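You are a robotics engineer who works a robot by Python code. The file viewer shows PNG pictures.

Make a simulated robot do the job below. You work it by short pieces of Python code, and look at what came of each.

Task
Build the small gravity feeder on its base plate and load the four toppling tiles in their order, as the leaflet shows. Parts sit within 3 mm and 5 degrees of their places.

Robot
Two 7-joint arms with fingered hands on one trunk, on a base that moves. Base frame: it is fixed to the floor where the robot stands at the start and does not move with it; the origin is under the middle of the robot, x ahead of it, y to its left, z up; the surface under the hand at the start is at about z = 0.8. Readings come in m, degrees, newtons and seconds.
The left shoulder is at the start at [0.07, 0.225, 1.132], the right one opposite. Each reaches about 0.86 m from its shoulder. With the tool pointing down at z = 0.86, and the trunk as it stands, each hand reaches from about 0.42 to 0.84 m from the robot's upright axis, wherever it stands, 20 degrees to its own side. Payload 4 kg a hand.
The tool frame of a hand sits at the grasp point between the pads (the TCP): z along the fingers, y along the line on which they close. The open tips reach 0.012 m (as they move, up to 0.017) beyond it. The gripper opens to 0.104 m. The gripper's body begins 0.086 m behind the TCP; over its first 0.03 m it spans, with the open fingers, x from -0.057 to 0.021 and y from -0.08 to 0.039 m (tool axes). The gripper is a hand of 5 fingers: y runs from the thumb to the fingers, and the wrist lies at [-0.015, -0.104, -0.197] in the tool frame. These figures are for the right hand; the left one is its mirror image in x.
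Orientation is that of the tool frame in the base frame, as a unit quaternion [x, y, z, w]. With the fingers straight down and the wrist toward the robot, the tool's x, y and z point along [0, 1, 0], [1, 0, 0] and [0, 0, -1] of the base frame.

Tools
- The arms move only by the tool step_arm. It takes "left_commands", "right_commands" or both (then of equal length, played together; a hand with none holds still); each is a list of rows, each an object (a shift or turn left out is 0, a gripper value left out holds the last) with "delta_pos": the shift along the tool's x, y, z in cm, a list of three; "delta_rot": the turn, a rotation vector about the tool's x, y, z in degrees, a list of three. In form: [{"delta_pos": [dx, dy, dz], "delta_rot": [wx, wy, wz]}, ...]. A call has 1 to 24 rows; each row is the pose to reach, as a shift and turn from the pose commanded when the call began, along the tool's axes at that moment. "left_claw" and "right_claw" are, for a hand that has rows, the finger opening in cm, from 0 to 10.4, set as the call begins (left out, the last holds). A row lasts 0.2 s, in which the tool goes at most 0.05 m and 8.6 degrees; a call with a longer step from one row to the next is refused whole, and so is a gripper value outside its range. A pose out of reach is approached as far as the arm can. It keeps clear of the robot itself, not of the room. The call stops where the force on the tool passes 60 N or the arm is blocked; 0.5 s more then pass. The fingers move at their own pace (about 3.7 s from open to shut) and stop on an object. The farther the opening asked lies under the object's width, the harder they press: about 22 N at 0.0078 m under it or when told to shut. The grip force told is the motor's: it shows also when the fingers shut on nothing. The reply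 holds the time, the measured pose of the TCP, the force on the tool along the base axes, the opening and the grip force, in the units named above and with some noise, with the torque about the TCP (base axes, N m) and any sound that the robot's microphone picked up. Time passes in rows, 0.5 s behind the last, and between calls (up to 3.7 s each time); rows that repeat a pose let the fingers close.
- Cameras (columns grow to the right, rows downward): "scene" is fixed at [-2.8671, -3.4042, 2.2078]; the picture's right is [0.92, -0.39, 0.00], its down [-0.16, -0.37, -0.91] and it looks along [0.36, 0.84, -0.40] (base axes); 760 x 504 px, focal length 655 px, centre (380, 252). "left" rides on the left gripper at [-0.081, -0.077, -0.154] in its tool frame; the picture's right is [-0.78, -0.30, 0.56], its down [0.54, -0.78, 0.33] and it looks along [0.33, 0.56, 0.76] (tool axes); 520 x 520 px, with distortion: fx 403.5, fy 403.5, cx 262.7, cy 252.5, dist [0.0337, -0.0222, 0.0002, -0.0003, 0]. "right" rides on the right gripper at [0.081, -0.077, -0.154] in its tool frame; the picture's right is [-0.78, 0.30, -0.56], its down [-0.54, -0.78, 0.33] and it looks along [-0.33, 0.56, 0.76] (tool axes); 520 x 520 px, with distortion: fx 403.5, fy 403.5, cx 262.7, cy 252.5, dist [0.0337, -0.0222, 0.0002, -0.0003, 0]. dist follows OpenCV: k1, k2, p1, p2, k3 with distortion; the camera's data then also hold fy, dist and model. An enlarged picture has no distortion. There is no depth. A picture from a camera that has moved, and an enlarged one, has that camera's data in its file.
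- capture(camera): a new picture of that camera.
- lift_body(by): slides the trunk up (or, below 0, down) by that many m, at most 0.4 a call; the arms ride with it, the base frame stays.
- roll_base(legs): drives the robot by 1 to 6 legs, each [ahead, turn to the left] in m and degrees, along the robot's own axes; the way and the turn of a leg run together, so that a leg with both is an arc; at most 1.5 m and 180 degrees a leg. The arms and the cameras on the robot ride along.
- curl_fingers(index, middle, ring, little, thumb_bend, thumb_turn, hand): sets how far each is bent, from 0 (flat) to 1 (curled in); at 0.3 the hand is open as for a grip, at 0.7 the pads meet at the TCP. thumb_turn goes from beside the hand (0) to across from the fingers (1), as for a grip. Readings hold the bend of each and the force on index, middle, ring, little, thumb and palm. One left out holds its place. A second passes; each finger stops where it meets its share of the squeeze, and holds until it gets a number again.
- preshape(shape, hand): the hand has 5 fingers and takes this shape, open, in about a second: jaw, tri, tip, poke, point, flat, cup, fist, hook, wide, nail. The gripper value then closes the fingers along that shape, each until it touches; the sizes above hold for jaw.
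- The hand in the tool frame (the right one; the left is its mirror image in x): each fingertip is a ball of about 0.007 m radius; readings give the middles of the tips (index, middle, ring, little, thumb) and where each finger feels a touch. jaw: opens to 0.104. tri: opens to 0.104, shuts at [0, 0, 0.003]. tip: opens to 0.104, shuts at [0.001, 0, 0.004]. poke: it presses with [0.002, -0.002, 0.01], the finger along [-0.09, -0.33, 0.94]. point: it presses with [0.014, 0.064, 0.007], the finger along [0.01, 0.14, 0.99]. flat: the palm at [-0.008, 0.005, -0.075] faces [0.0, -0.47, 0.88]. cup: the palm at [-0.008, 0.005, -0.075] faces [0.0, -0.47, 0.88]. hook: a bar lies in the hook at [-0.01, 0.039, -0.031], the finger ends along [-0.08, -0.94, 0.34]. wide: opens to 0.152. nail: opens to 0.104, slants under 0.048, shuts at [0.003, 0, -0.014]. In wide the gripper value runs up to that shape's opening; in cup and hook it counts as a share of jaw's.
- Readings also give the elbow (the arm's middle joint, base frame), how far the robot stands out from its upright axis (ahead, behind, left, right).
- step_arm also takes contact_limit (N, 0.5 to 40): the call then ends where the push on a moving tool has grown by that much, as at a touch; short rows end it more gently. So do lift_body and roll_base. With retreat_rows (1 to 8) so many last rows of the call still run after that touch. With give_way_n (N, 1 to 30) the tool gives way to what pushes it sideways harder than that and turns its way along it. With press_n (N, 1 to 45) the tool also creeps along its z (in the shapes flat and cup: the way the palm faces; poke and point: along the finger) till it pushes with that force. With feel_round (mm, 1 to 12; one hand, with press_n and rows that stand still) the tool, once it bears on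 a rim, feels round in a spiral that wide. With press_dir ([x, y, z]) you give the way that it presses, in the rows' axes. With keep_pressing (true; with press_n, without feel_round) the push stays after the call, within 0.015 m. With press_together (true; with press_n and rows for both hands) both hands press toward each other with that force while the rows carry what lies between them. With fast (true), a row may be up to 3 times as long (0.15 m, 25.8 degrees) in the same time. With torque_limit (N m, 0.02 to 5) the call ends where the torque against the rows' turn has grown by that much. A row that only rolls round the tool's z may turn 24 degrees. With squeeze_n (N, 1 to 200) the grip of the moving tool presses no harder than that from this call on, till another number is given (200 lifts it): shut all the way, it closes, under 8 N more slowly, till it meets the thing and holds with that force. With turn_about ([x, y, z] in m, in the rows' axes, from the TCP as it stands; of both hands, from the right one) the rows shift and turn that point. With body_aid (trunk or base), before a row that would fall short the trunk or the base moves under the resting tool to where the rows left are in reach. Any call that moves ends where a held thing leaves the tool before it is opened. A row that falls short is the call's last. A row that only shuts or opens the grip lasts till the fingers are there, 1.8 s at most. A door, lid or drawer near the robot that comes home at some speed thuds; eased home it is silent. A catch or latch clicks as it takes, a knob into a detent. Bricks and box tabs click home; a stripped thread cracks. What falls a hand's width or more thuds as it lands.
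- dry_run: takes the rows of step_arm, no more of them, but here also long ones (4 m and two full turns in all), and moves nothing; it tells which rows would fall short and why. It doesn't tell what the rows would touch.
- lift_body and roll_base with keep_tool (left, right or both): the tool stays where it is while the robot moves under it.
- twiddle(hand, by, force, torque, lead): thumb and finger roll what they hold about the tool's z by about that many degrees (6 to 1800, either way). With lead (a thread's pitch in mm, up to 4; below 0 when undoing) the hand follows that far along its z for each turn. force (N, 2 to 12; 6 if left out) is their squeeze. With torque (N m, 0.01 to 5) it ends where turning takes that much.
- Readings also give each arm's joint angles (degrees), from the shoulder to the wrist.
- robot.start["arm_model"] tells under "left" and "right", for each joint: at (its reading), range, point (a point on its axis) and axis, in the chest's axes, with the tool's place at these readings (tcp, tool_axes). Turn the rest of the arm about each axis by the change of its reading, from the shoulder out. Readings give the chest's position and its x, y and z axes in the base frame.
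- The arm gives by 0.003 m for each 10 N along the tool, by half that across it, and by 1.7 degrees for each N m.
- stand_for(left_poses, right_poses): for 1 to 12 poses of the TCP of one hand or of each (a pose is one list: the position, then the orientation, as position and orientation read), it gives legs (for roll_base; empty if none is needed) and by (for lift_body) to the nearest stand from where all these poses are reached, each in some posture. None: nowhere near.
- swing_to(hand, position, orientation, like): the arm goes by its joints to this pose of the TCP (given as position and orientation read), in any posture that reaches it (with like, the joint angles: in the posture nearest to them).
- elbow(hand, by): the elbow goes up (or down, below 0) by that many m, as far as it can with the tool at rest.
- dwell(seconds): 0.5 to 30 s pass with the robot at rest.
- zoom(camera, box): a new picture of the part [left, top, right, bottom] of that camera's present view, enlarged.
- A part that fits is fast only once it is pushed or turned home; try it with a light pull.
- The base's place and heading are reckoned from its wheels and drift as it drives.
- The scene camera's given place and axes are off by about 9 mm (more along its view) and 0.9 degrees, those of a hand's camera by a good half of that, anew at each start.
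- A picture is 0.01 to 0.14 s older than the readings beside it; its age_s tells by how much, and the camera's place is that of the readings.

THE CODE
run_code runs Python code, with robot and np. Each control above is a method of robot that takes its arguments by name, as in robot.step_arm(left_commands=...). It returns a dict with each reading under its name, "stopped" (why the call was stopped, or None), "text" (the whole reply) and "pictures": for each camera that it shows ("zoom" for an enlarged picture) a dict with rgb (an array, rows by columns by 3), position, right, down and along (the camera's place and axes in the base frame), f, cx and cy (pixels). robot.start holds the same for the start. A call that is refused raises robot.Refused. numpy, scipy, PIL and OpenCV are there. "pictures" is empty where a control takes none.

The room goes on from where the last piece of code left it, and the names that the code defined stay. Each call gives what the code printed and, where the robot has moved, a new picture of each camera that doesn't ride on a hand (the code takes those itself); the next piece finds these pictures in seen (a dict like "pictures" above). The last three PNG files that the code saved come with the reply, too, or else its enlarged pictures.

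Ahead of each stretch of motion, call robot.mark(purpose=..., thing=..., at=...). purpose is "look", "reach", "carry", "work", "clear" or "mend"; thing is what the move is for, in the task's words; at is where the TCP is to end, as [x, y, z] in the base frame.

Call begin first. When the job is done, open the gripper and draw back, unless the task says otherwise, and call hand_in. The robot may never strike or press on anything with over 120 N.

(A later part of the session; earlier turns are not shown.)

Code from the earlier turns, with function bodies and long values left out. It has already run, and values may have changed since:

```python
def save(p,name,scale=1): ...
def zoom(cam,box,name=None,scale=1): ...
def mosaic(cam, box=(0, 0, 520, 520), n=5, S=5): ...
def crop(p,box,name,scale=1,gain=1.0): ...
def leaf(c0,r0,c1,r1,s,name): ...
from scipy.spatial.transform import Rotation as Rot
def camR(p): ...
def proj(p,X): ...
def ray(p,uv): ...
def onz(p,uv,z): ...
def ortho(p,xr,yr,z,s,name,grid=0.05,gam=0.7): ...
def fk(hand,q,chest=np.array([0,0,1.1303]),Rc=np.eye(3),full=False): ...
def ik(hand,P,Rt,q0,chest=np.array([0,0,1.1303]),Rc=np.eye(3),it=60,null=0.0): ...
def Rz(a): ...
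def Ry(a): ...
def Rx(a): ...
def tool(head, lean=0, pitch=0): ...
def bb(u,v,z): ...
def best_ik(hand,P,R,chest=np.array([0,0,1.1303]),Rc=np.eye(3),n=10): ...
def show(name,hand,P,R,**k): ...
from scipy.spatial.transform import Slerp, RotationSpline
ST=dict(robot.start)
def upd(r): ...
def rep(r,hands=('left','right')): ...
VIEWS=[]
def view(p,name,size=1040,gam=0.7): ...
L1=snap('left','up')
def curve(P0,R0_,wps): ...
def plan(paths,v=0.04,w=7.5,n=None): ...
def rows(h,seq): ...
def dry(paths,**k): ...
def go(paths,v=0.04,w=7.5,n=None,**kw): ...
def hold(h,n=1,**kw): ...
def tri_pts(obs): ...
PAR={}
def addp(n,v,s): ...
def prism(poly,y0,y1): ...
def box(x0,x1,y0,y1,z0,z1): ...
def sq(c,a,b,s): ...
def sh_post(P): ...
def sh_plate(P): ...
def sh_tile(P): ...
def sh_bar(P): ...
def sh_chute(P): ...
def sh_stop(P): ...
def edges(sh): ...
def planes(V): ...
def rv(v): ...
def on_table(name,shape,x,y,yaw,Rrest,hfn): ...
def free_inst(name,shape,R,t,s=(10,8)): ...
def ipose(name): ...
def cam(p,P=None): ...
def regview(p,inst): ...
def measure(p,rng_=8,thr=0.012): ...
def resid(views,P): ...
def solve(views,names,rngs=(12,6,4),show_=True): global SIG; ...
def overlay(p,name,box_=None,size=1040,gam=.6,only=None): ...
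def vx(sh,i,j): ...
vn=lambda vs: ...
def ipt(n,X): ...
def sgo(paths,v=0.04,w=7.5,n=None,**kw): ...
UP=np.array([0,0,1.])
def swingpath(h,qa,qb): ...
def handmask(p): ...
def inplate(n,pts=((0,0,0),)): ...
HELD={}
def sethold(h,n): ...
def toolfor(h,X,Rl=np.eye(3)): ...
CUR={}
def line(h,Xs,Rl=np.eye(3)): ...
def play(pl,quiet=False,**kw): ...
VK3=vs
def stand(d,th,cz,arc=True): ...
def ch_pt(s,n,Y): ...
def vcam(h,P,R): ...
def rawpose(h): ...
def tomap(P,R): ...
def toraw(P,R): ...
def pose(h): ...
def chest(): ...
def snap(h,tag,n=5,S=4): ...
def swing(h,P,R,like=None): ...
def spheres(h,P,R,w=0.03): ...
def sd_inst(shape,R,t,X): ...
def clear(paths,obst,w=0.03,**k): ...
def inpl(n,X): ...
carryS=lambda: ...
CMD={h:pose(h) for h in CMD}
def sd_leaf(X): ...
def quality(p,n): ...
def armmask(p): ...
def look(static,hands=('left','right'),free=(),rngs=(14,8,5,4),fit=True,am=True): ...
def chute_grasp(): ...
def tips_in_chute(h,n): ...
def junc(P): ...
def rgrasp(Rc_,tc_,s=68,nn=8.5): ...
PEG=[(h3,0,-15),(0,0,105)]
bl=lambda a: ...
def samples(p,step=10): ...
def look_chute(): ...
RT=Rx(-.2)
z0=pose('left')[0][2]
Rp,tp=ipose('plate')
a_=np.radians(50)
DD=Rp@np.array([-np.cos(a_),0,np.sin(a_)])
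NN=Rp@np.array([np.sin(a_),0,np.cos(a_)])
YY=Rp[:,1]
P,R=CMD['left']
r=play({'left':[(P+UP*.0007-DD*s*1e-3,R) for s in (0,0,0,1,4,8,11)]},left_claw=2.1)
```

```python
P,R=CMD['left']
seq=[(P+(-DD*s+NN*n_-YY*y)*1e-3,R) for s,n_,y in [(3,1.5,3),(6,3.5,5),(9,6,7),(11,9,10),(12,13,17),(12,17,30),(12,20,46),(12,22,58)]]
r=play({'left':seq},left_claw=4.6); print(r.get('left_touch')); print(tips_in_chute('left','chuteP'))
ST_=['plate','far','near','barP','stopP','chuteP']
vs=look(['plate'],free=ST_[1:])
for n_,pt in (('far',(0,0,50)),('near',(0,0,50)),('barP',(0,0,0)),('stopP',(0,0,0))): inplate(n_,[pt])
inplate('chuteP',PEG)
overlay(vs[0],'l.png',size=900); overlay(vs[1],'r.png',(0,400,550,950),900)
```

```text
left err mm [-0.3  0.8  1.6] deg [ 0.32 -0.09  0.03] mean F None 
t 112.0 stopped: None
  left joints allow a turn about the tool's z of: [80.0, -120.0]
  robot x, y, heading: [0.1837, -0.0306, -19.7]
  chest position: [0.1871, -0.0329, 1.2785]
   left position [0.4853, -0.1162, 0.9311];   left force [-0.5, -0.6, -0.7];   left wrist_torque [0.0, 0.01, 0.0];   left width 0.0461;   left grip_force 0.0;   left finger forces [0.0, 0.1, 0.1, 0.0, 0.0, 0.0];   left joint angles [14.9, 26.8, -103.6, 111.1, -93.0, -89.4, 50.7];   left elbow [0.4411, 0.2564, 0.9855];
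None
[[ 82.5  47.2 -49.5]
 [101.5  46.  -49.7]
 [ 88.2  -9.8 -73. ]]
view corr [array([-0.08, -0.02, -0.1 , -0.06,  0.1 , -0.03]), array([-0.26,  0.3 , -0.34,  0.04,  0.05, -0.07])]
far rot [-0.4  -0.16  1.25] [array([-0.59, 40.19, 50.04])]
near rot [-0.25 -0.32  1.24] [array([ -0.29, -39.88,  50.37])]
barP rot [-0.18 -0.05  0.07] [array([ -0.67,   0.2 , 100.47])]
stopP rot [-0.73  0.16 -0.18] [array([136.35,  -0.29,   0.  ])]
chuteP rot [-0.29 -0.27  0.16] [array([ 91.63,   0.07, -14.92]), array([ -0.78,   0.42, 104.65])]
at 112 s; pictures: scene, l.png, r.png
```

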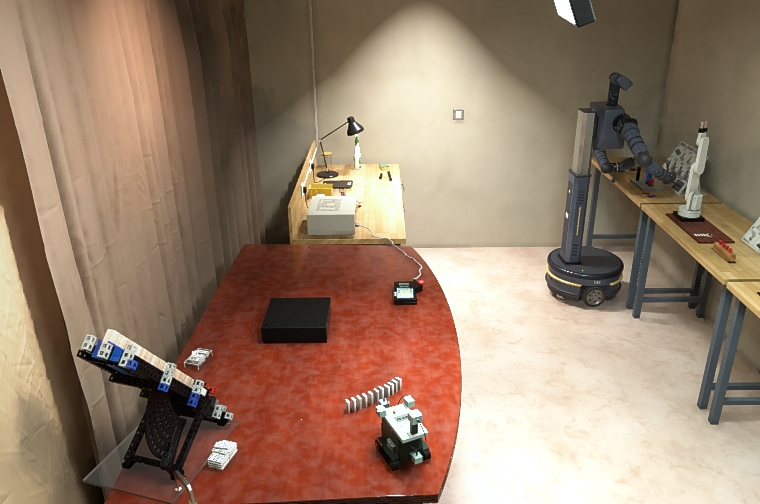

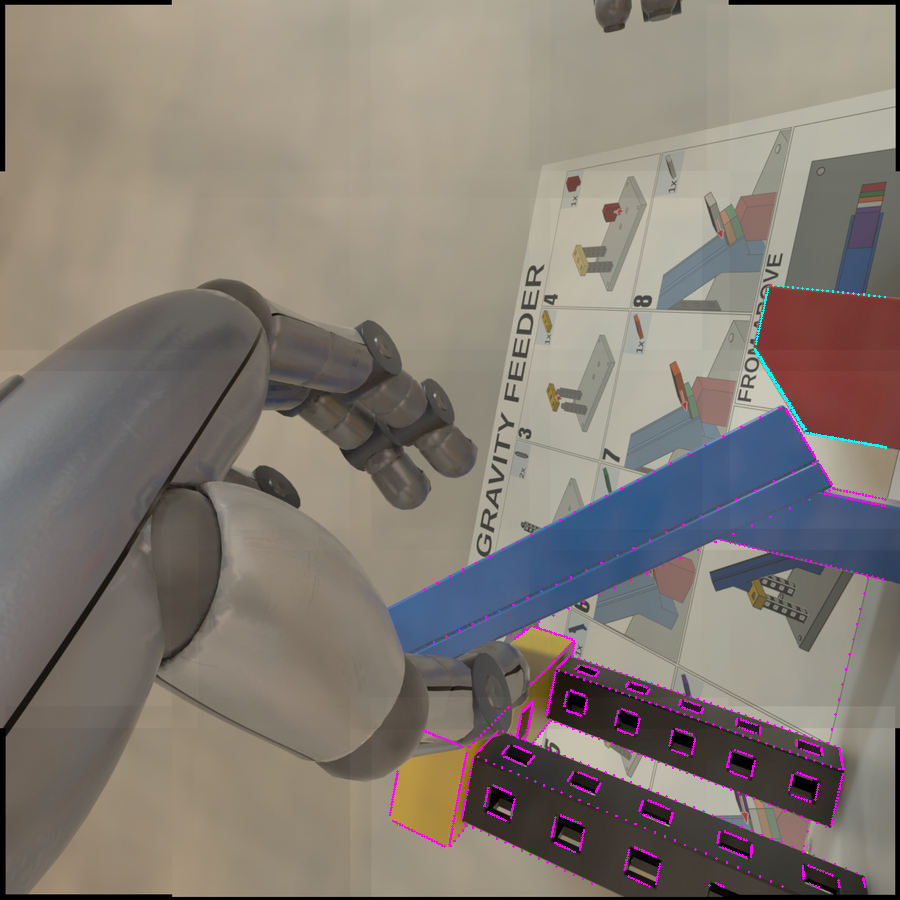

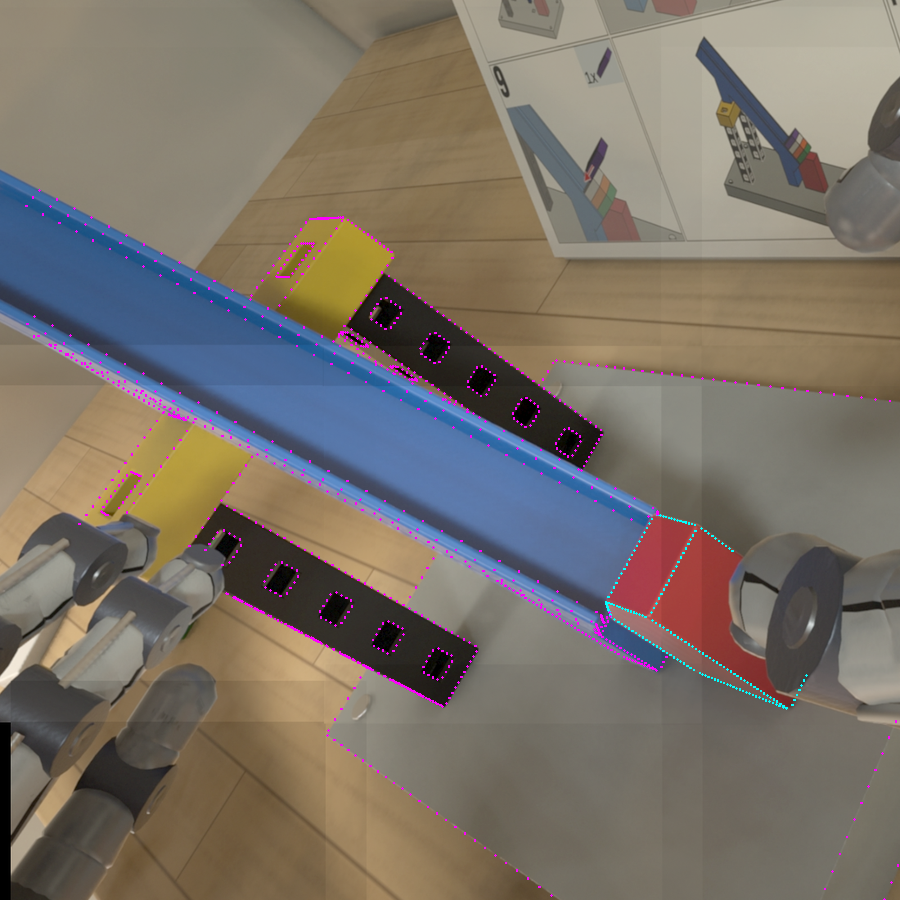

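```python
p=VK3[1]; a=onz(cam(p),np.array([43,870])*2,.808); b=onz(cam(p),np.array([20,953])*2,.808); a2=onz(cam(p),np.array([54,866])*2,.808); print(a2,b,np.linalg.norm(a2-b))
a1=onz(cam(L1),np.array([617,815])*2,.808); b1=onz(cam(L1),np.array([644,882])*2,.808); print(a1,b1)
d=(a1-b1)/np.linalg.norm(a1-b1); c=(a1+b1)/2+np.array([-d[1],d[0],0])*.012
on_table('white',sh_tile,c[0],c[1],np.degrees(np.arctan2(d[1],d[0])),np.eye(3),lambda P:P['s_tile'][2]/2)
for q in (p,L1): q['inst']=q['inst']+['white']
solve([p,L1],['white'],rngs=(14,8,4))
robot.mark(purpose='reach',thing='the green tile',at=ipt('green',(0,0,6)).tolist())
r=upd(robot.roll_base(legs=[[-0.10,0]],keep_tool='right')); rep(r)
STAND=2; addp('st2',PAR['st1'],[10,10,1.5])
r=upd(robot.preshape(shape='tip',hand='left')); print(ST['left_fingertips'],ST['left_bend'],ST['left_width'])
vs=look(ST_,fit=False); solve(vs,['st2']+vn(vs),rngs=(20,12,8,4)); CMD={h:pose(h) for h in CMD}
overlay(vs[0],'l.png',size=800); overlay(vs[1],'r.png',size=800); overlay(p,'a.png',(0,830,160,990),400)
```

```text
[0.6577 0.3521 0.808 ] [0.608 0.35  0.808] 0.04969140827567615
[0.6588 0.3504 0.808 ] [0.6102 0.3484 0.808 ]
white [634.34 362.83   3.31] +- [0.31 0.24 0.82]
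t 114.7 stopped: None
  robot x, y, heading: [0.0955, 0.0033, -19.9]
  chest position: [0.0951, 0.0012, 1.2787]
   left position [0.3936, -0.0838, 0.9298];   left force [-0.2, -0.8, 0.4];   left wrist_torque [-0.02, 0.0, 0.01];   left width 0.0461;   left grip_force 0.0;   left finger forces [0.0, 0.1, 0.0, 0.0, 0.1, 0.1];   left joint angles [14.9, 26.9, -103.6, 110.9, -93.1, -89.4, 50.9];   left elbow [0.3502, 0.287, 0.9854];
   right position [0.4779, -0.3419, 0.9442];   right force [0.6, -0.4, -0.4];   right wrist_torque [0.01, 0.03, 0.05];   right width 0.0433;   right grip_force 0.0;   right finger forces [0.0, 0.1, 0.0, 0.0, 0.0, 0.1];   right joint angles [17.6, 60.3, -48.3, 91.8, -17.3, 33.5, 145.8];   right elbow [0.052, -0.5226, 1.1146];
[[-0.0014, 0.0585, 0.0033], [0.0089, -0.0032, -0.0432], [0.0248, -0.0065, -0.0556], [0.0362, -0.0078, -0.0625], [0.0007, -0.0584, 0.0024]] [0.32, 0.91, 0.95, 0.96, 0.3, 0.98] 0.0977
st2 [-0.6   0.47  0.03] +- [0.38 0.4  0.06]
v66 [-0.02  0.05  0.26 -0.    0.01  0.07] +- [0.33 0.32 0.21 0.03 0.04 0.05]
v67 [ 0.02 -0.05 -0.32  0.01  0.01 -0.07] +- [0.33 0.32 0.28 0.04 0.03 0.05]
at 143 s; pictures: scene, l.png, r.png, a.png
```

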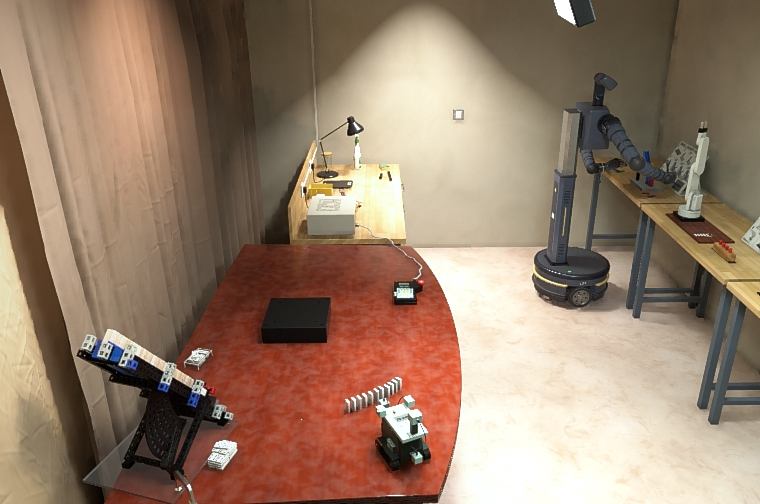

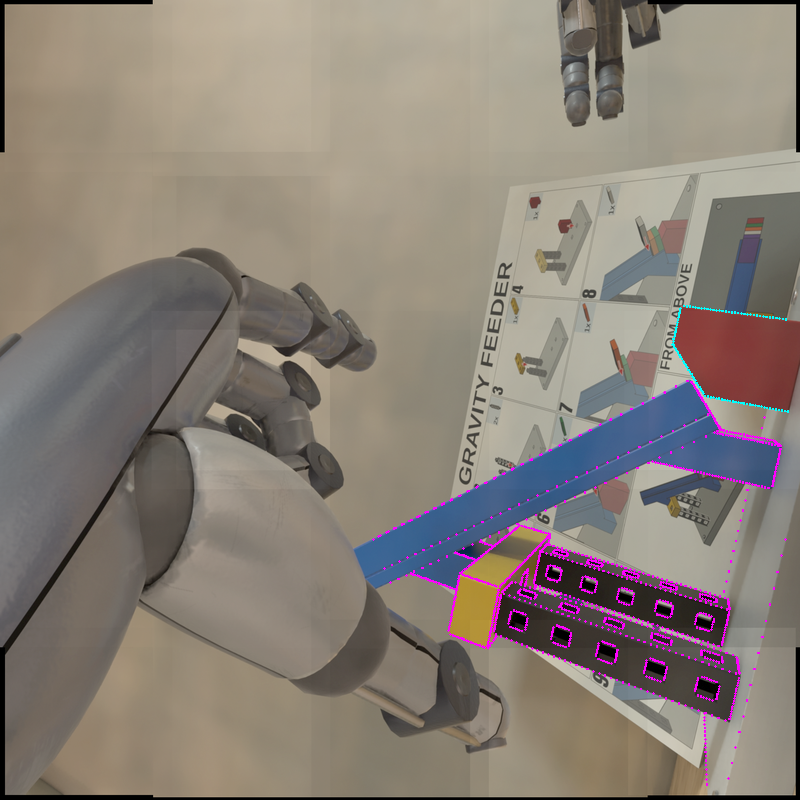

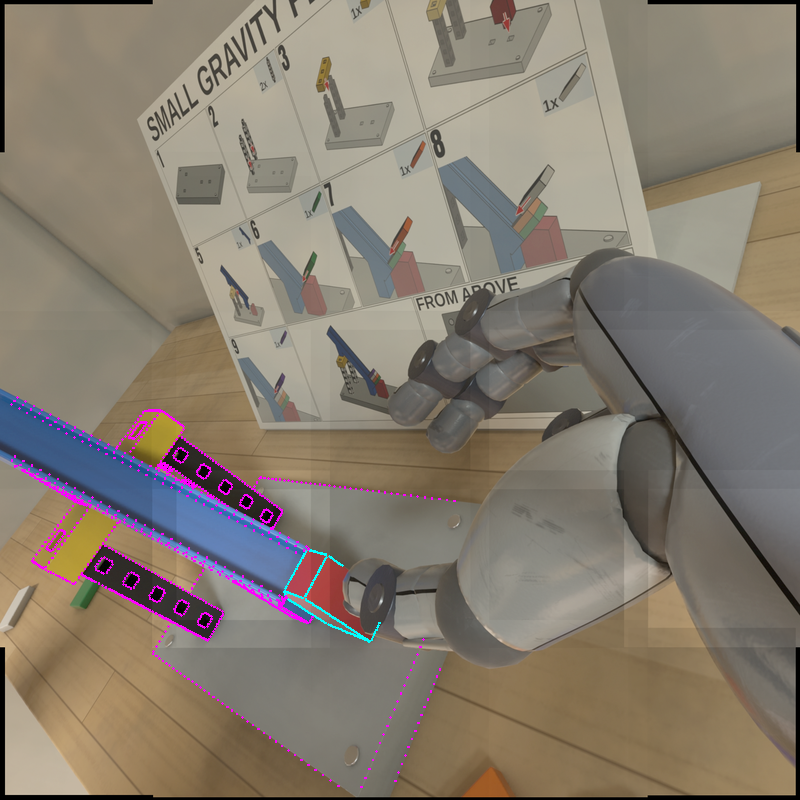

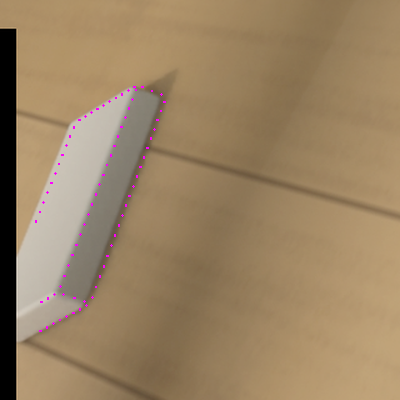

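```python
_sph=spheres
def spheres(h,P,R,w=0.03):
    X,r_=_sph(h,P,R,w)
    if ST[h+'_shape']=='tip':
        t=w/2+.008; sg=-1 if h=='left' else 1
        for i,v in {0:(.001,t,.0035),3:(.003,t+.008,-.013),5:(.007,.016+t*.75,-.036),1:(-.009,-.003,-.043),4:(-.009,.003,-.028),6:(-.009,.027,-.033)}.items(): X[i]=P+R@(np.array(v)*[sg,1,1])
    return X,r_
def snap(h,tag,n=4,S=4):
    p=mosaic(h,n=n,S=S); p['hand']=h; p['tag']=tag; p['P'],p['R']=rawpose(h); p['tips']=np.array(ST[h+'_fingertips']); p['stand']=STAND
    VIEWS.append(p); return p
RTL=Ry(-40); TT=8.3
def tile_grasp(n,lean,flip=False,zt=.0083):
    yaw=PAR[n][2]+(180 if flip else 0); R=tool(yaw+90,lean)
    c=np.r_[PAR[n][:2]*1e-3,.8+zt]+Rz(yaw)@np.array([.011,0,0])
    return c-R[:,2]*.0032,R
def hold_tile(h,n,flip=False,at=None):
    P,R=at or CMD[h]; Ro,to=ipose(n); HELD[h]=(sh_tile,R.T@Ro@(Rz(180) if flip else np.eye(3)),R.T@(to-P))
def tpose(h,k,ds=0,dn=0,dy=0): return toolfor(h,ch_pt(-.8+TT*(k+.5)+ds,24.2+dn,dy),RTL)
gT,RT_=tile_grasp('green',42)
pathG=[(bb(.43,.25,.93),Slerp([0,1],Rot.from_matrix([CMD['left'][1],RT_]))(.55).as_matrix()),(gT+UP*.022-RT_[:,2]*.01,RT_)]
clear({'left':pathG+[(gT,RT_)]},ST_+['white'],w=.06,v=.03); dry({'left':pathG+[(gT,RT_)]})
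hold_tile('left','green',at=(gT,RT_))
def carryL(k,g): return [(g[0]+UP*.04,g[1]),(bb(.455,.22,.965),tool(-60,22)),(bb(.49,.05,.95),tool(-32,6)),tpose('left',k,7,28)]
c0=CMD['left']; q0=ST['left_joint angles']
CMD['left']=(gT,RT_); ST['left_joint angles']=ik('left',gT,RT_,q0,**chest())[0]
clear({'left':carryL(0,(gT,RT_))},ST_,w=.024,v=.02)
CMD['left']=c0; ST['left_joint angles']=q0
for w in (.02,.04):
    Xa,ra=spheres('left',*tpose('left',0),w); d=sd_inst(sh_chute,*ipose('chuteP'),Xa)-ra; print(np.sort(d)[:3],np.argsort(d)[:3])
dry({'left':pathG+[(gT,RT_)]+carryL(0,(gT,RT_))+[tpose('left',0)]}); HELD.clear()
```

```text
left 16 rows {'table': (-1.3, 15, 0), 'barP': (56.0, 5, 0)} q [  48.   78. -105.  100. -128.  -16.  132.]
13 rows: every row is in reach
left fingertips at the last pose, as now bent (base frame): [[0.606, 0.142, 0.809], [0.593, 0.207, 0.852], [0.599, 0.21, 0.869], [0.603, 0.21, 0.881], [0.629, 0.258, 0.81]]
left 31 rows {'table': (5.2, 0, 0), 'plate': (53.1, 30, 29), 'near': (21.1, 20, 36), 'barP': (10.2, 20, 36), 'stopP': (7.6, 30, 29), 'chuteP': (10.9, 30, 29)} q [ 56.  10. -87. 101.  19. -91.  83.]
[0.0092 0.01   0.0104] [ 2  0 13]
[0.0104 0.0126 0.0131] [13 11  2]
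24 rows: left hand would fall short: row 16, 17 (row 16: joint 4 at its end (1 is at the shoulder); short by 0.039 m and 9.0 degrees; another posture of the arm reaches the last pose; with body_aid the robot looks for a place from which the rows are in reach)
left fingertips at the last pose, as now bent (base frame): [[0.573, -0.224, 0.879], [0.52, -0.193, 0.928], [0.522, -0.177, 0.938], [0.526, -0.167, 0.944], [0.464, -0.177, 0.88]]
at 146 s; pictures: scene
```

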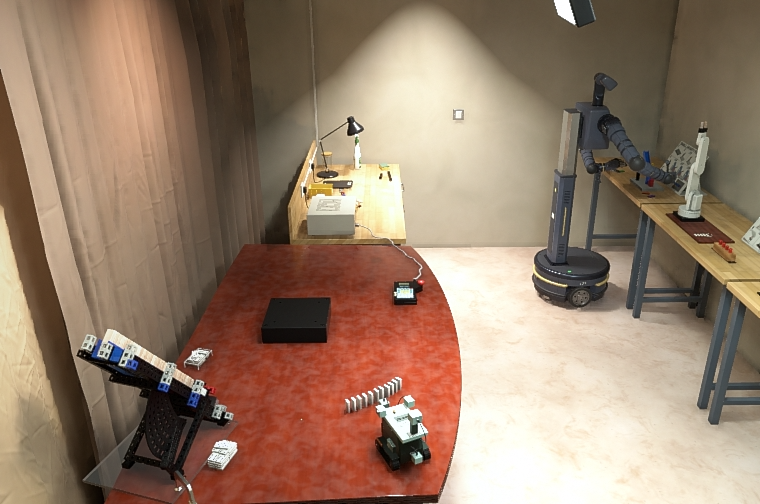

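```python
robot.mark(purpose='reach',thing='the green tile',at=gT.tolist())
r=sgo({'left':pathG},v=0.035,left_claw=4.0); print(ST['left_fingertips'])
g0=PAR['green'].copy()
vs=look(ST_,hands=['left'],free=['green'],rngs=(24,14,8,4)); print(g0,PAR['green'],quality(vs[0],'green'))
overlay(vs[0],'l.png',size=900)
```

```text
left err mm [ 1.2  1.6 -0.2] deg [0.24 0.15 0.15] mean F None 
t 150.0 stopped: None
  left joints allow a turn about the tool's z of: [0.0, -300.0]
  robot x, y, heading: [0.0956, 0.0033, -19.9]
  chest position: [0.094, 0.0, 1.2792]
   left position [0.611, 0.2013, 0.8399];   left force [0.6, -0.5, -0.3];   left wrist_torque [-0.02, 0.02, 0.0];   left width 0.0365;   left grip_force 0.1;   left finger forces [0.0, 0.1, 0.0, 0.0, 0.0, 0.0];   left joint angles [49.2, 83.0, -103.2, 105.8, -132.9, -12.5, 137.0];   left elbow [0.384, 0.4808, 1.2386];
[[0.0003, 0.027, 0.0039], [0.0089, -0.0043, -0.0465], [0.0248, -0.0065, -0.0556], [0.0362, -0.0078, -0.0625], [0.0003, -0.0268, 0.0032]]
view corr [array([ 0.4 ,  0.53, -0.04, -0.05,  0.1 ,  0.1 ])]
[628.5614 196.1497 168.4024] [627.0695 196.792  168.1749] 0.9887640449438202
at 150 s; pictures: scene, l.png
```

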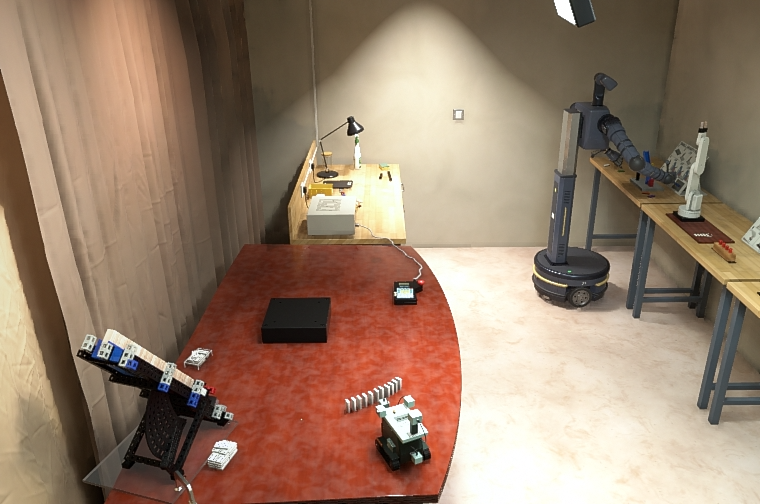

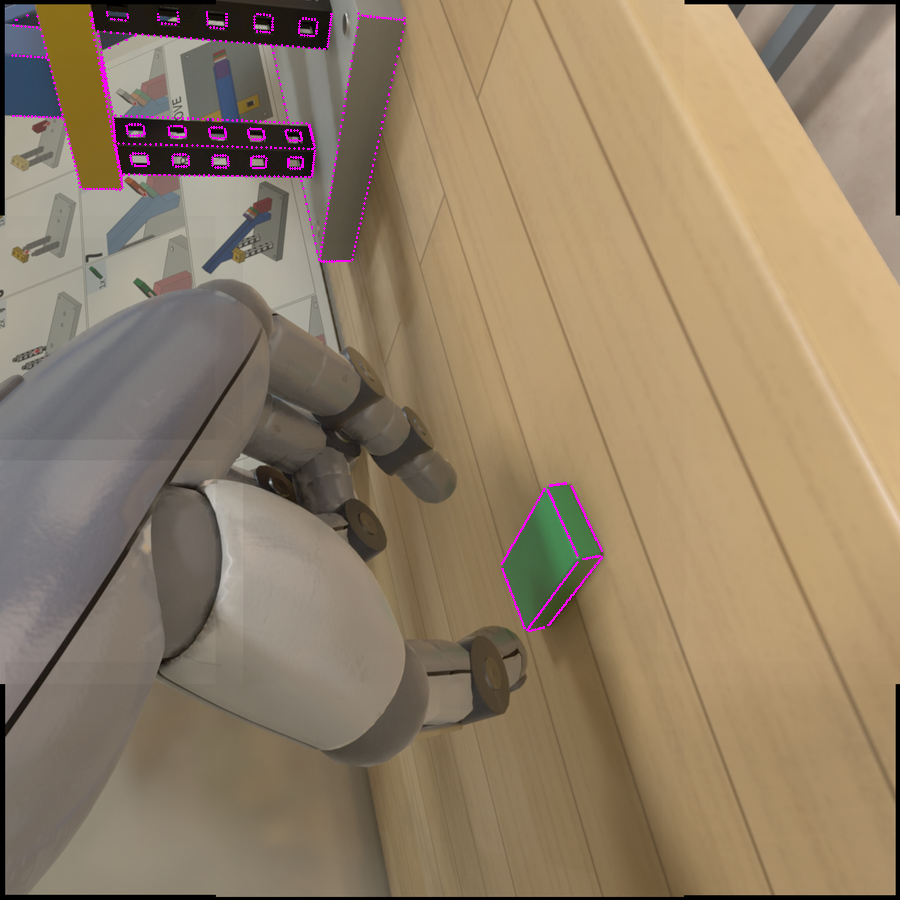

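```python
def tips_in(h,n):
    Ro,to=ipose(n); P,R=pose(h); return ((P+np.array(ST[h+'_fingertips'])[[0,4]]@R.T-to)@Ro*1e3).round(1)
gT,RT_=tile_grasp('green',42,zt=.0072)
off=pose('left')[0]-CMD['left'][0]; off[2]=0
r=sgo({'left':[(gT-off+UP*.008,RT_),(gT-off,RT_)]},v=0.008); print(r.get('left_touch'))
vs=look(ST_,hands=['left'],free=['green']); print(PAR['green'],quality(vs[0],'green')); print(tips_in('left','green'))
overlay(vs[0],'l.png',(380,450,740,810),800)
```

```text
left err mm [0.8 0.9 1.5] deg [ 0.16 -0.1  -0.13] mean F None 
t 151.3 stopped: None
  left joints allow a turn about the tool's z of: [20.0, -300.0]
  robot x, y, heading: [0.0956, 0.0033, -19.9]
  chest position: [0.0937, -0.0001, 1.2792]
   left position [0.6145, 0.1983, 0.8111];   left force [-0.1, 0.5, 3.5];   left wrist_torque [0.0, -0.03, 0.01];   left width 0.0365;   left grip_force 0.0;   left finger forces [1.7, 0.0, 0.1, 0.0, 1.6, 0.0];   left joint angles [45.9, 78.4, -102.6, 100.4, -129.9, -15.3, 133.4];   left elbow [0.3982, 0.471, 1.2136];
[[-0.0022, 0.0287, 0.0126], None, None, None, [-0.003, -0.0315, 0.0129]]
view corr [array([ 0.54,  0.57,  0.13, -0.07,  0.09,  0.17])]
[628.9599 195.7491 168.4901] 0.9103448275862069
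[[ 12.8  27.1   4.4]
 [ 12.9 -26.7   5.1]]
at 151 s; pictures: scene, l.png
```

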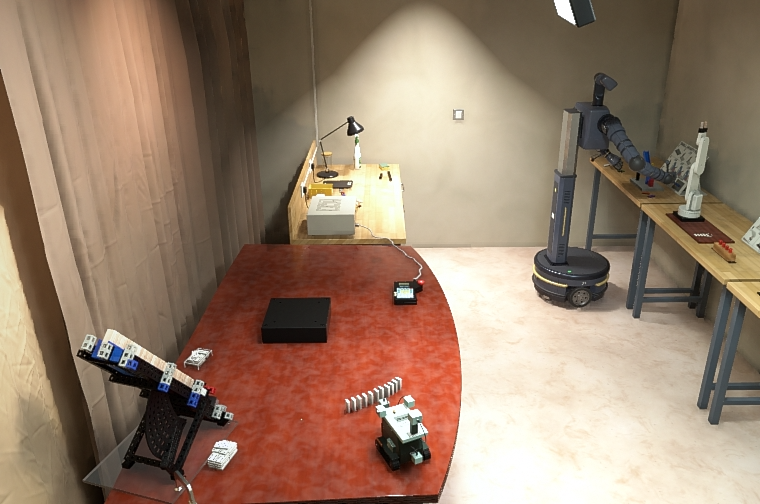

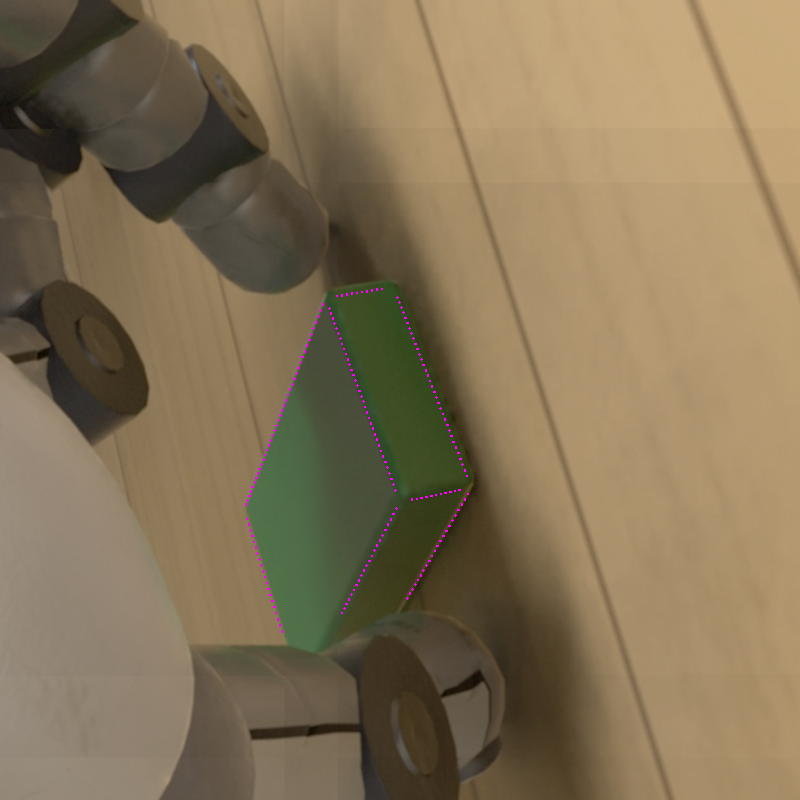

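```python
r=hold('left',left_claw=0,squeeze_n=8); print(r.get('left_touch'),ST['left_fingertips'])
print(tips_in('left','green'))
hold_tile('left','green')
if ST['left_width']>.014:
    robot.mark(purpose='carry',thing='the green tile',at=tpose('left',0)[0].tolist())
    P,R=CMD['left']
    r=sgo({'left':[(P+UP*.03,R)]},v=0.01); print(r.get('left_touch'),ST['left_fingertips'])
vs=look(ST_,hands=['left'],rngs=(24,14,8,4)); n=CUR['left']; print(quality(vs[0],n),tips_in('left',n),Rot.from_matrix(ipose('green')[0].T@ipose(n)[0]).as_rotvec(degrees=True))
overlay(vs[0],'l.png',(380,450,740,810),800)
```

```text
left err mm [0.7 0.  1.9] deg [-0.07  0.07 -0.1 ] mean F [-0.41, -0.32, 3.04] 
t 152.8 stopped: None
  left joints allow a turn about the tool's z of: [20.0, -300.0]
  robot x, y, heading: [0.0956, 0.0033, -19.9]
  chest position: [0.0936, -0.0002, 1.2792]
   left position [0.6144, 0.1974, 0.8115];   left force [0.2, -0.3, 2.1];   left wrist_torque [-0.02, 0.0, 0.0];   left width 0.0165;   left grip_force 8.3;   left finger forces [10.2, 0.0, 0.0, 0.0, 8.5, 0.0];   left joint angles [45.9, 78.3, -102.6, 100.4, -129.9, -15.4, 133.3];   left elbow [0.4013, 0.4691, 1.2141];
[[-0.0015, 0.0135, 0.0065], None, None, None, [0.0002, -0.0119, 0.0042]] [[0.0005, 0.0176, 0.0038], [0.0089, -0.0043, -0.0514], [0.0247, -0.0069, -0.0603], [0.0363, -0.0079, -0.0652], [0.0007, -0.0171, 0.0035]]
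[[ 12.6  18.6   5.1]
 [ 12.4 -16.1   5.4]]
left err mm [0.3 0.4 0.4] deg [ 0.22  0.04 -0.23] mean F None 
t 154.5 stopped: None
  left joints allow a turn about the tool's z of: [0.0, -300.0]
  robot x, y, heading: [0.0956, 0.0033, -19.9]
  chest position: [0.0941, 0.0001, 1.2792]
   left position [0.614, 0.1978, 0.84];   left force [-0.3, 0.2, -0.3];   left wrist_torque [-0.01, -0.01, -0.05];   left width 0.0185;   left grip_force 3.2;   left finger forces [3.8, 0.0, 0.0, 0.0, 3.9, 0.1];   left joint angles [50.8, 82.2, -104.4, 105.2, -134.9, -12.4, 139.2];   left elbow [0.3904, 0.4749, 1.2351];
[[-0.0001, 0.0128, 0.0037], None, None, None, [-0.0009, -0.0107, 0.0038]] [[0.0002, 0.0185, 0.0052], [0.0078, -0.004, -0.0552], [0.0248, -0.005, -0.0629], [0.0363, -0.0062, -0.0679], [0.0002, -0.0171, 0.003]]
view corr [array([ 0.01,  0.19,  0.06, -0.04,  0.13,  0.02])]
0.8857142857142857 [[ 10.4  19.8   3.6]
 [ 10.2 -15.8   4.3]] [-1.6747 -2.5966  2.2422]
at 154 s; pictures: scene, l.png
```

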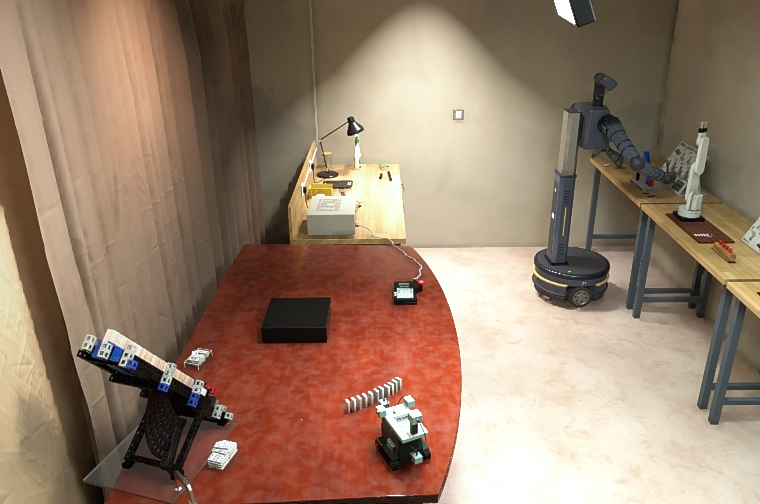

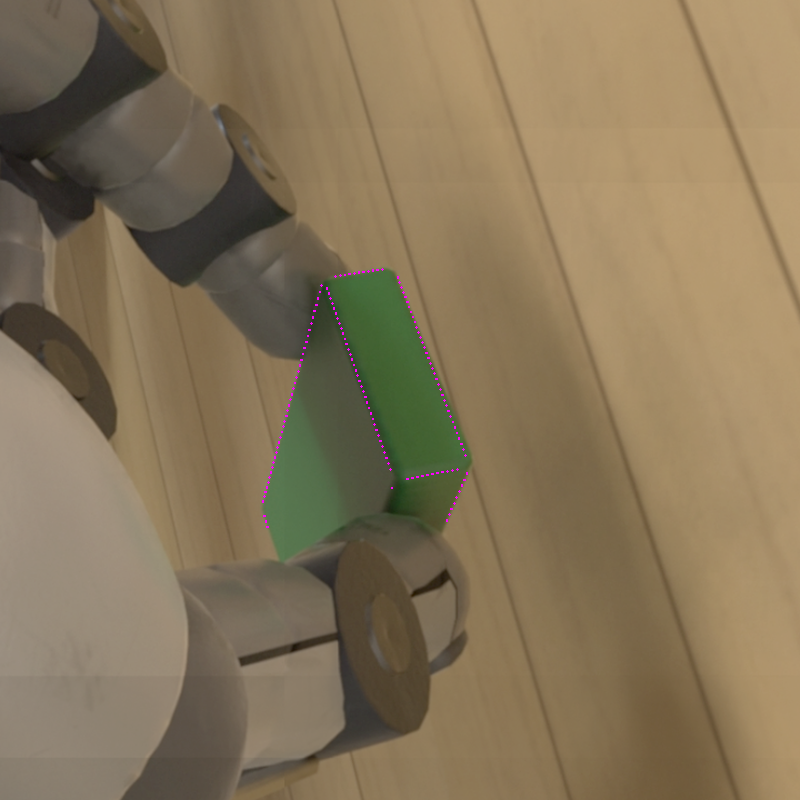

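```python
def carryL(k): return [(bb(.455,.29,.885),tool(-80,25)),(bb(.45,.15,.90),tool(-52,10)),(bb(.495,.02,.925),tool(-30,3)),tpose('left',k,8,27)]
paths={'left':carryL(0)}
clear(paths,ST_,w=.024,v=.015)
r=sgo(paths,v=0.03); print(r.get('left_touch'))
vs=look(ST_,rngs=(24,14,8,5,4)); n=CUR['left']
def tile_err(n,k):
    Rp,tp=ipose('plate'); R,t=ipose(n); out=[]
    for x in (-24.2,24.2):
        T=inpl(n,(x,0,0))-[110,0,30]; out.append(np.array([-T[0]*np.cos(a_)+T[2]*np.sin(a_)-(-.8+TT*(k+.5)),T[0]*np.sin(a_)+T[2]*np.cos(a_),T[1]]).round(2))
    print(n,'(ds,n,Y) inner',out[0],'outer',out[1],'rot',Rot.from_matrix((Rp@RTL).T@R).as_rotvec(degrees=True).round(2)); return out
tile_err(n,0); print([quality(p,n) for p in vs])
overlay(vs[0],'l.png',(300,400,850,950),900); overlay(vs[1],'r.png',(200,600,480,880),900)
```

```text
left 36 rows {'table': (29.0, 0, 33), 'plate': (49.8, 17, 33), 'near': (20.7, 21, 11), 'barP': (7.8, 22, 11), 'stopP': (8.6, 35, 29), 'chuteP': (9.9, 35, 29)} q [ 60.   9. -92. 101.  19. -92.  87.]
left err mm [-1.3 -0.9 -1. ] deg [ 0.1  -0.26 -0.24] mean F None 
t 159.8 stopped: None
  left joints allow a turn about the tool's z of: [200.0, -100.0]
  robot x, y, heading: [0.0956, 0.0033, -19.9]
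  chest position: [0.0941, -0.0002, 1.2791]
   left position [0.5137, -0.2183, 0.9035];   left force [-0.6, 0.0, 0.6];   left wrist_torque [-0.03, 0.01, 0.01];   left width 0.0174;   left grip_force 3.2;   left finger forces [3.8, 0.0, 0.1, 0.1, 3.5, 0.0];   left joint angles [60.7, 8.6, -93.6, 100.8, 19.9, -91.7, 87.5];   left elbow [0.5171, 0.1223, 1.1176];
[[-0.0012, 0.0133, 0.0047], None, None, None, [-0.0013, -0.0121, 0.003]]
view corr [array([-0.47, -1.21,  0.29,  0.02,  0.14,  0.01]), array([ 0.14, -0.12, -0.26,  0.  ,  0.04, -0.07])]
l_33 (ds,n,Y) inner [ 6.25 24.58  2.43] outer [ 5.52 72.97  2.07] rot [ 4.15  0.85 -0.45]
[0.9622641509433962, 1.0]
at 160 s; pictures: scene, l.png, r.png
```

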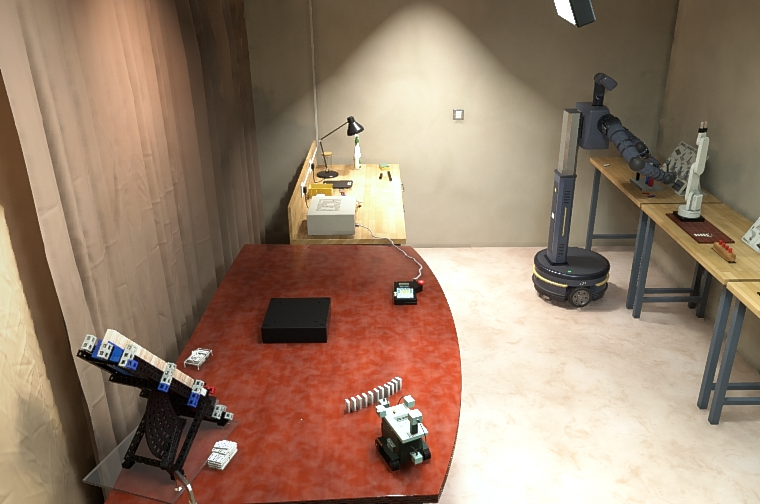

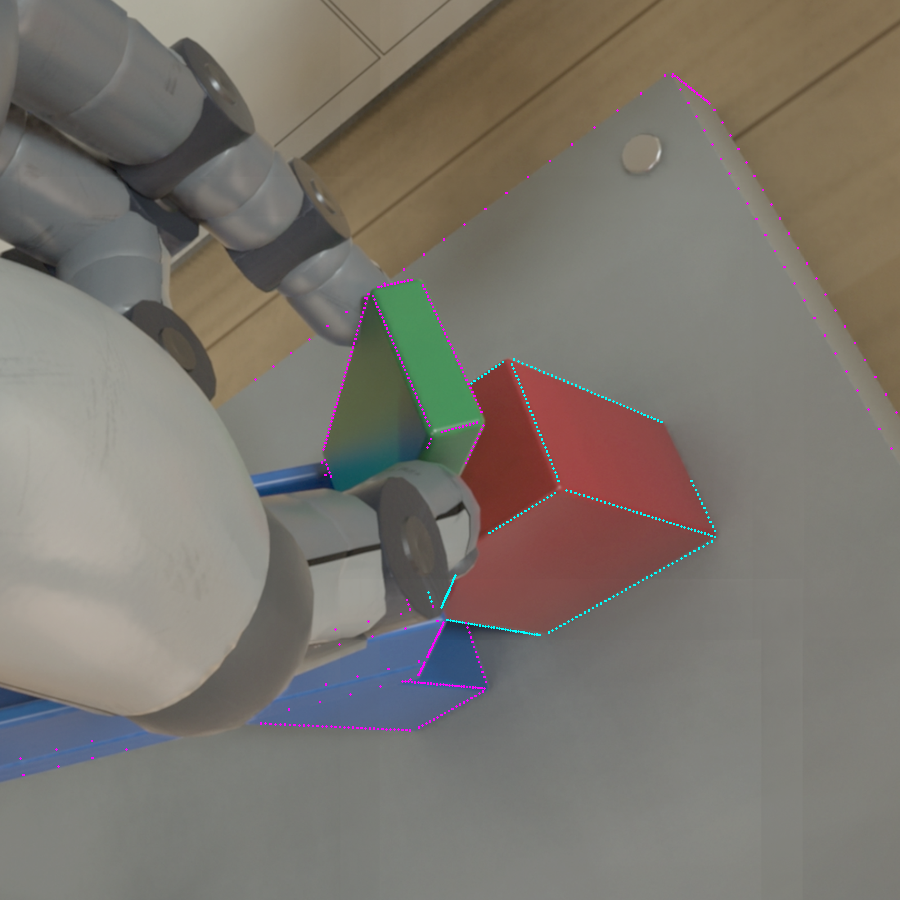

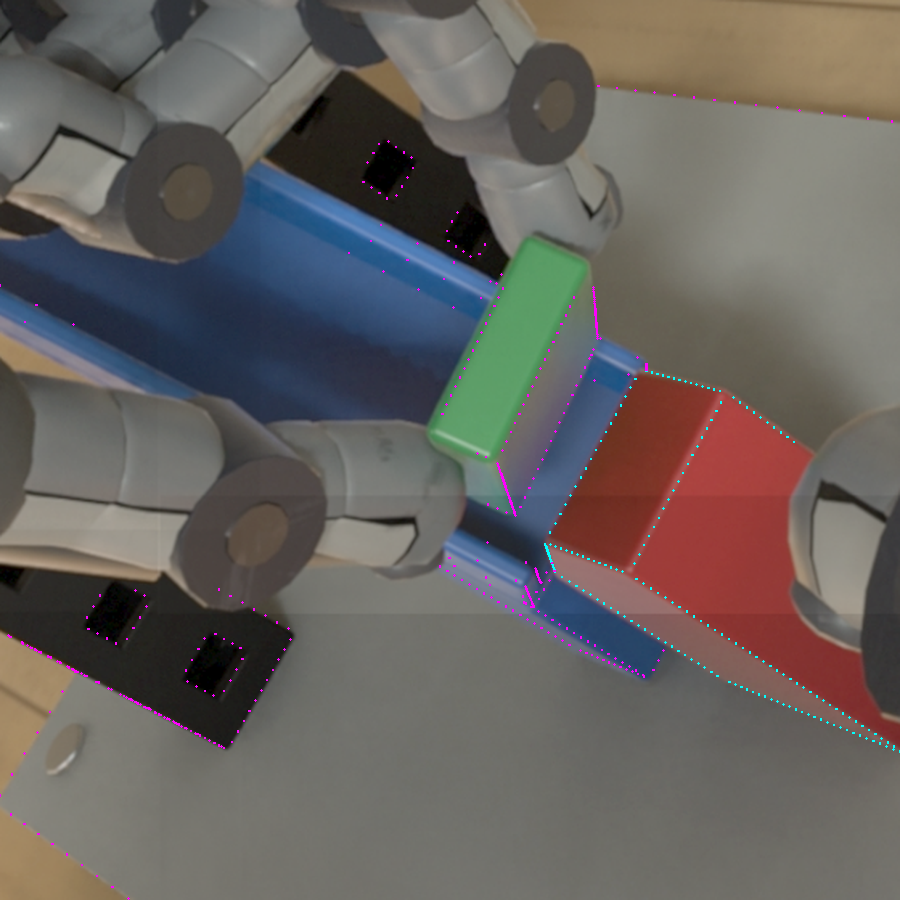

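```python
def insert_tile(h,k,static,hands=('left','right')):
    r=play({h:[tpose(h,k,5,22.5,.3*np.clip(inpl(CUR[h],(-24,0,0))[1],-1,1)),tpose(h,k,4,20.3)]},quiet=True)
    vs=look(static,hands=hands); o=tile_err(CUR[h],k)
    if abs(o[0][2])>1.3 or min(quality(p,CUR[h]) for p in vs if p['hand']==h)<.5: return vs,False
    dy=.4*o[0][2]
    r=play({h:[tpose(h,k,s,d,dy) for s,d in [(3.8,19),(3.5,17),(3.2,14),(3,10),(2.5,6),(2,3),(1.2,1.2),(.4,.4)]]},contact_limit=3)
    vs=look(static,hands=hands); o=tile_err(CUR[h],k)
    return vs,not r['bad']
vs,ok=insert_tile('left',0,ST_); print(ok)
overlay(vs[0],'l.png',(300,400,850,950),900); overlay(vs[1],'r.png',(200,600,480,880),900)
```

```text
view corr [array([-0.67, -0.31, -0.99,  0.  ,  0.29,  0.02]), array([ 0.2 , -0.11, -0.27,  0.  ,  0.04, -0.07])]
l_34 (ds,n,Y) inner [ 4.64 20.19  0.7 ] outer [ 4.83 68.59  0.66] rot [ 0.32 -0.22 -0.04]
left err mm [0.3 1.1 0.2] deg [-0.19 -0.28  0.15] mean F None 
t 162.3 stopped: None
  left joints allow a turn about the tool's z of: [200.0, -110.0]
  robot x, y, heading: [0.0956, 0.0033, -19.9]
  chest position: [0.0941, -0.0001, 1.2791]
   left position [0.5194, -0.2022, 0.8846];   left force [0.1, -0.3, 1.0];   left wrist_torque [0.01, 0.04, 0.0];   left width 0.0171;   left grip_force 3.6;   left finger forces [3.9, 0.1, 0.0, 0.0, 3.7, 0.0];   left joint angles [59.3, 12.4, -92.9, 100.8, 22.0, -86.2, 84.1];   left elbow [0.5173, 0.1422, 1.1111];
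view corr [array([-0.29, -0.86,  0.21, -0.  ,  0.08, -0.09]), array([ 0.05, -0.22, -0.33,  0.  ,  0.03, -0.07])]
l_35 (ds,n,Y) inner [ 1.18 -0.3   0.76] outer [ 0.61 48.1   0.58] rot [ 0.13  0.68 -0.21]
True
at 162 s; pictures: scene, l.png, r.png
```

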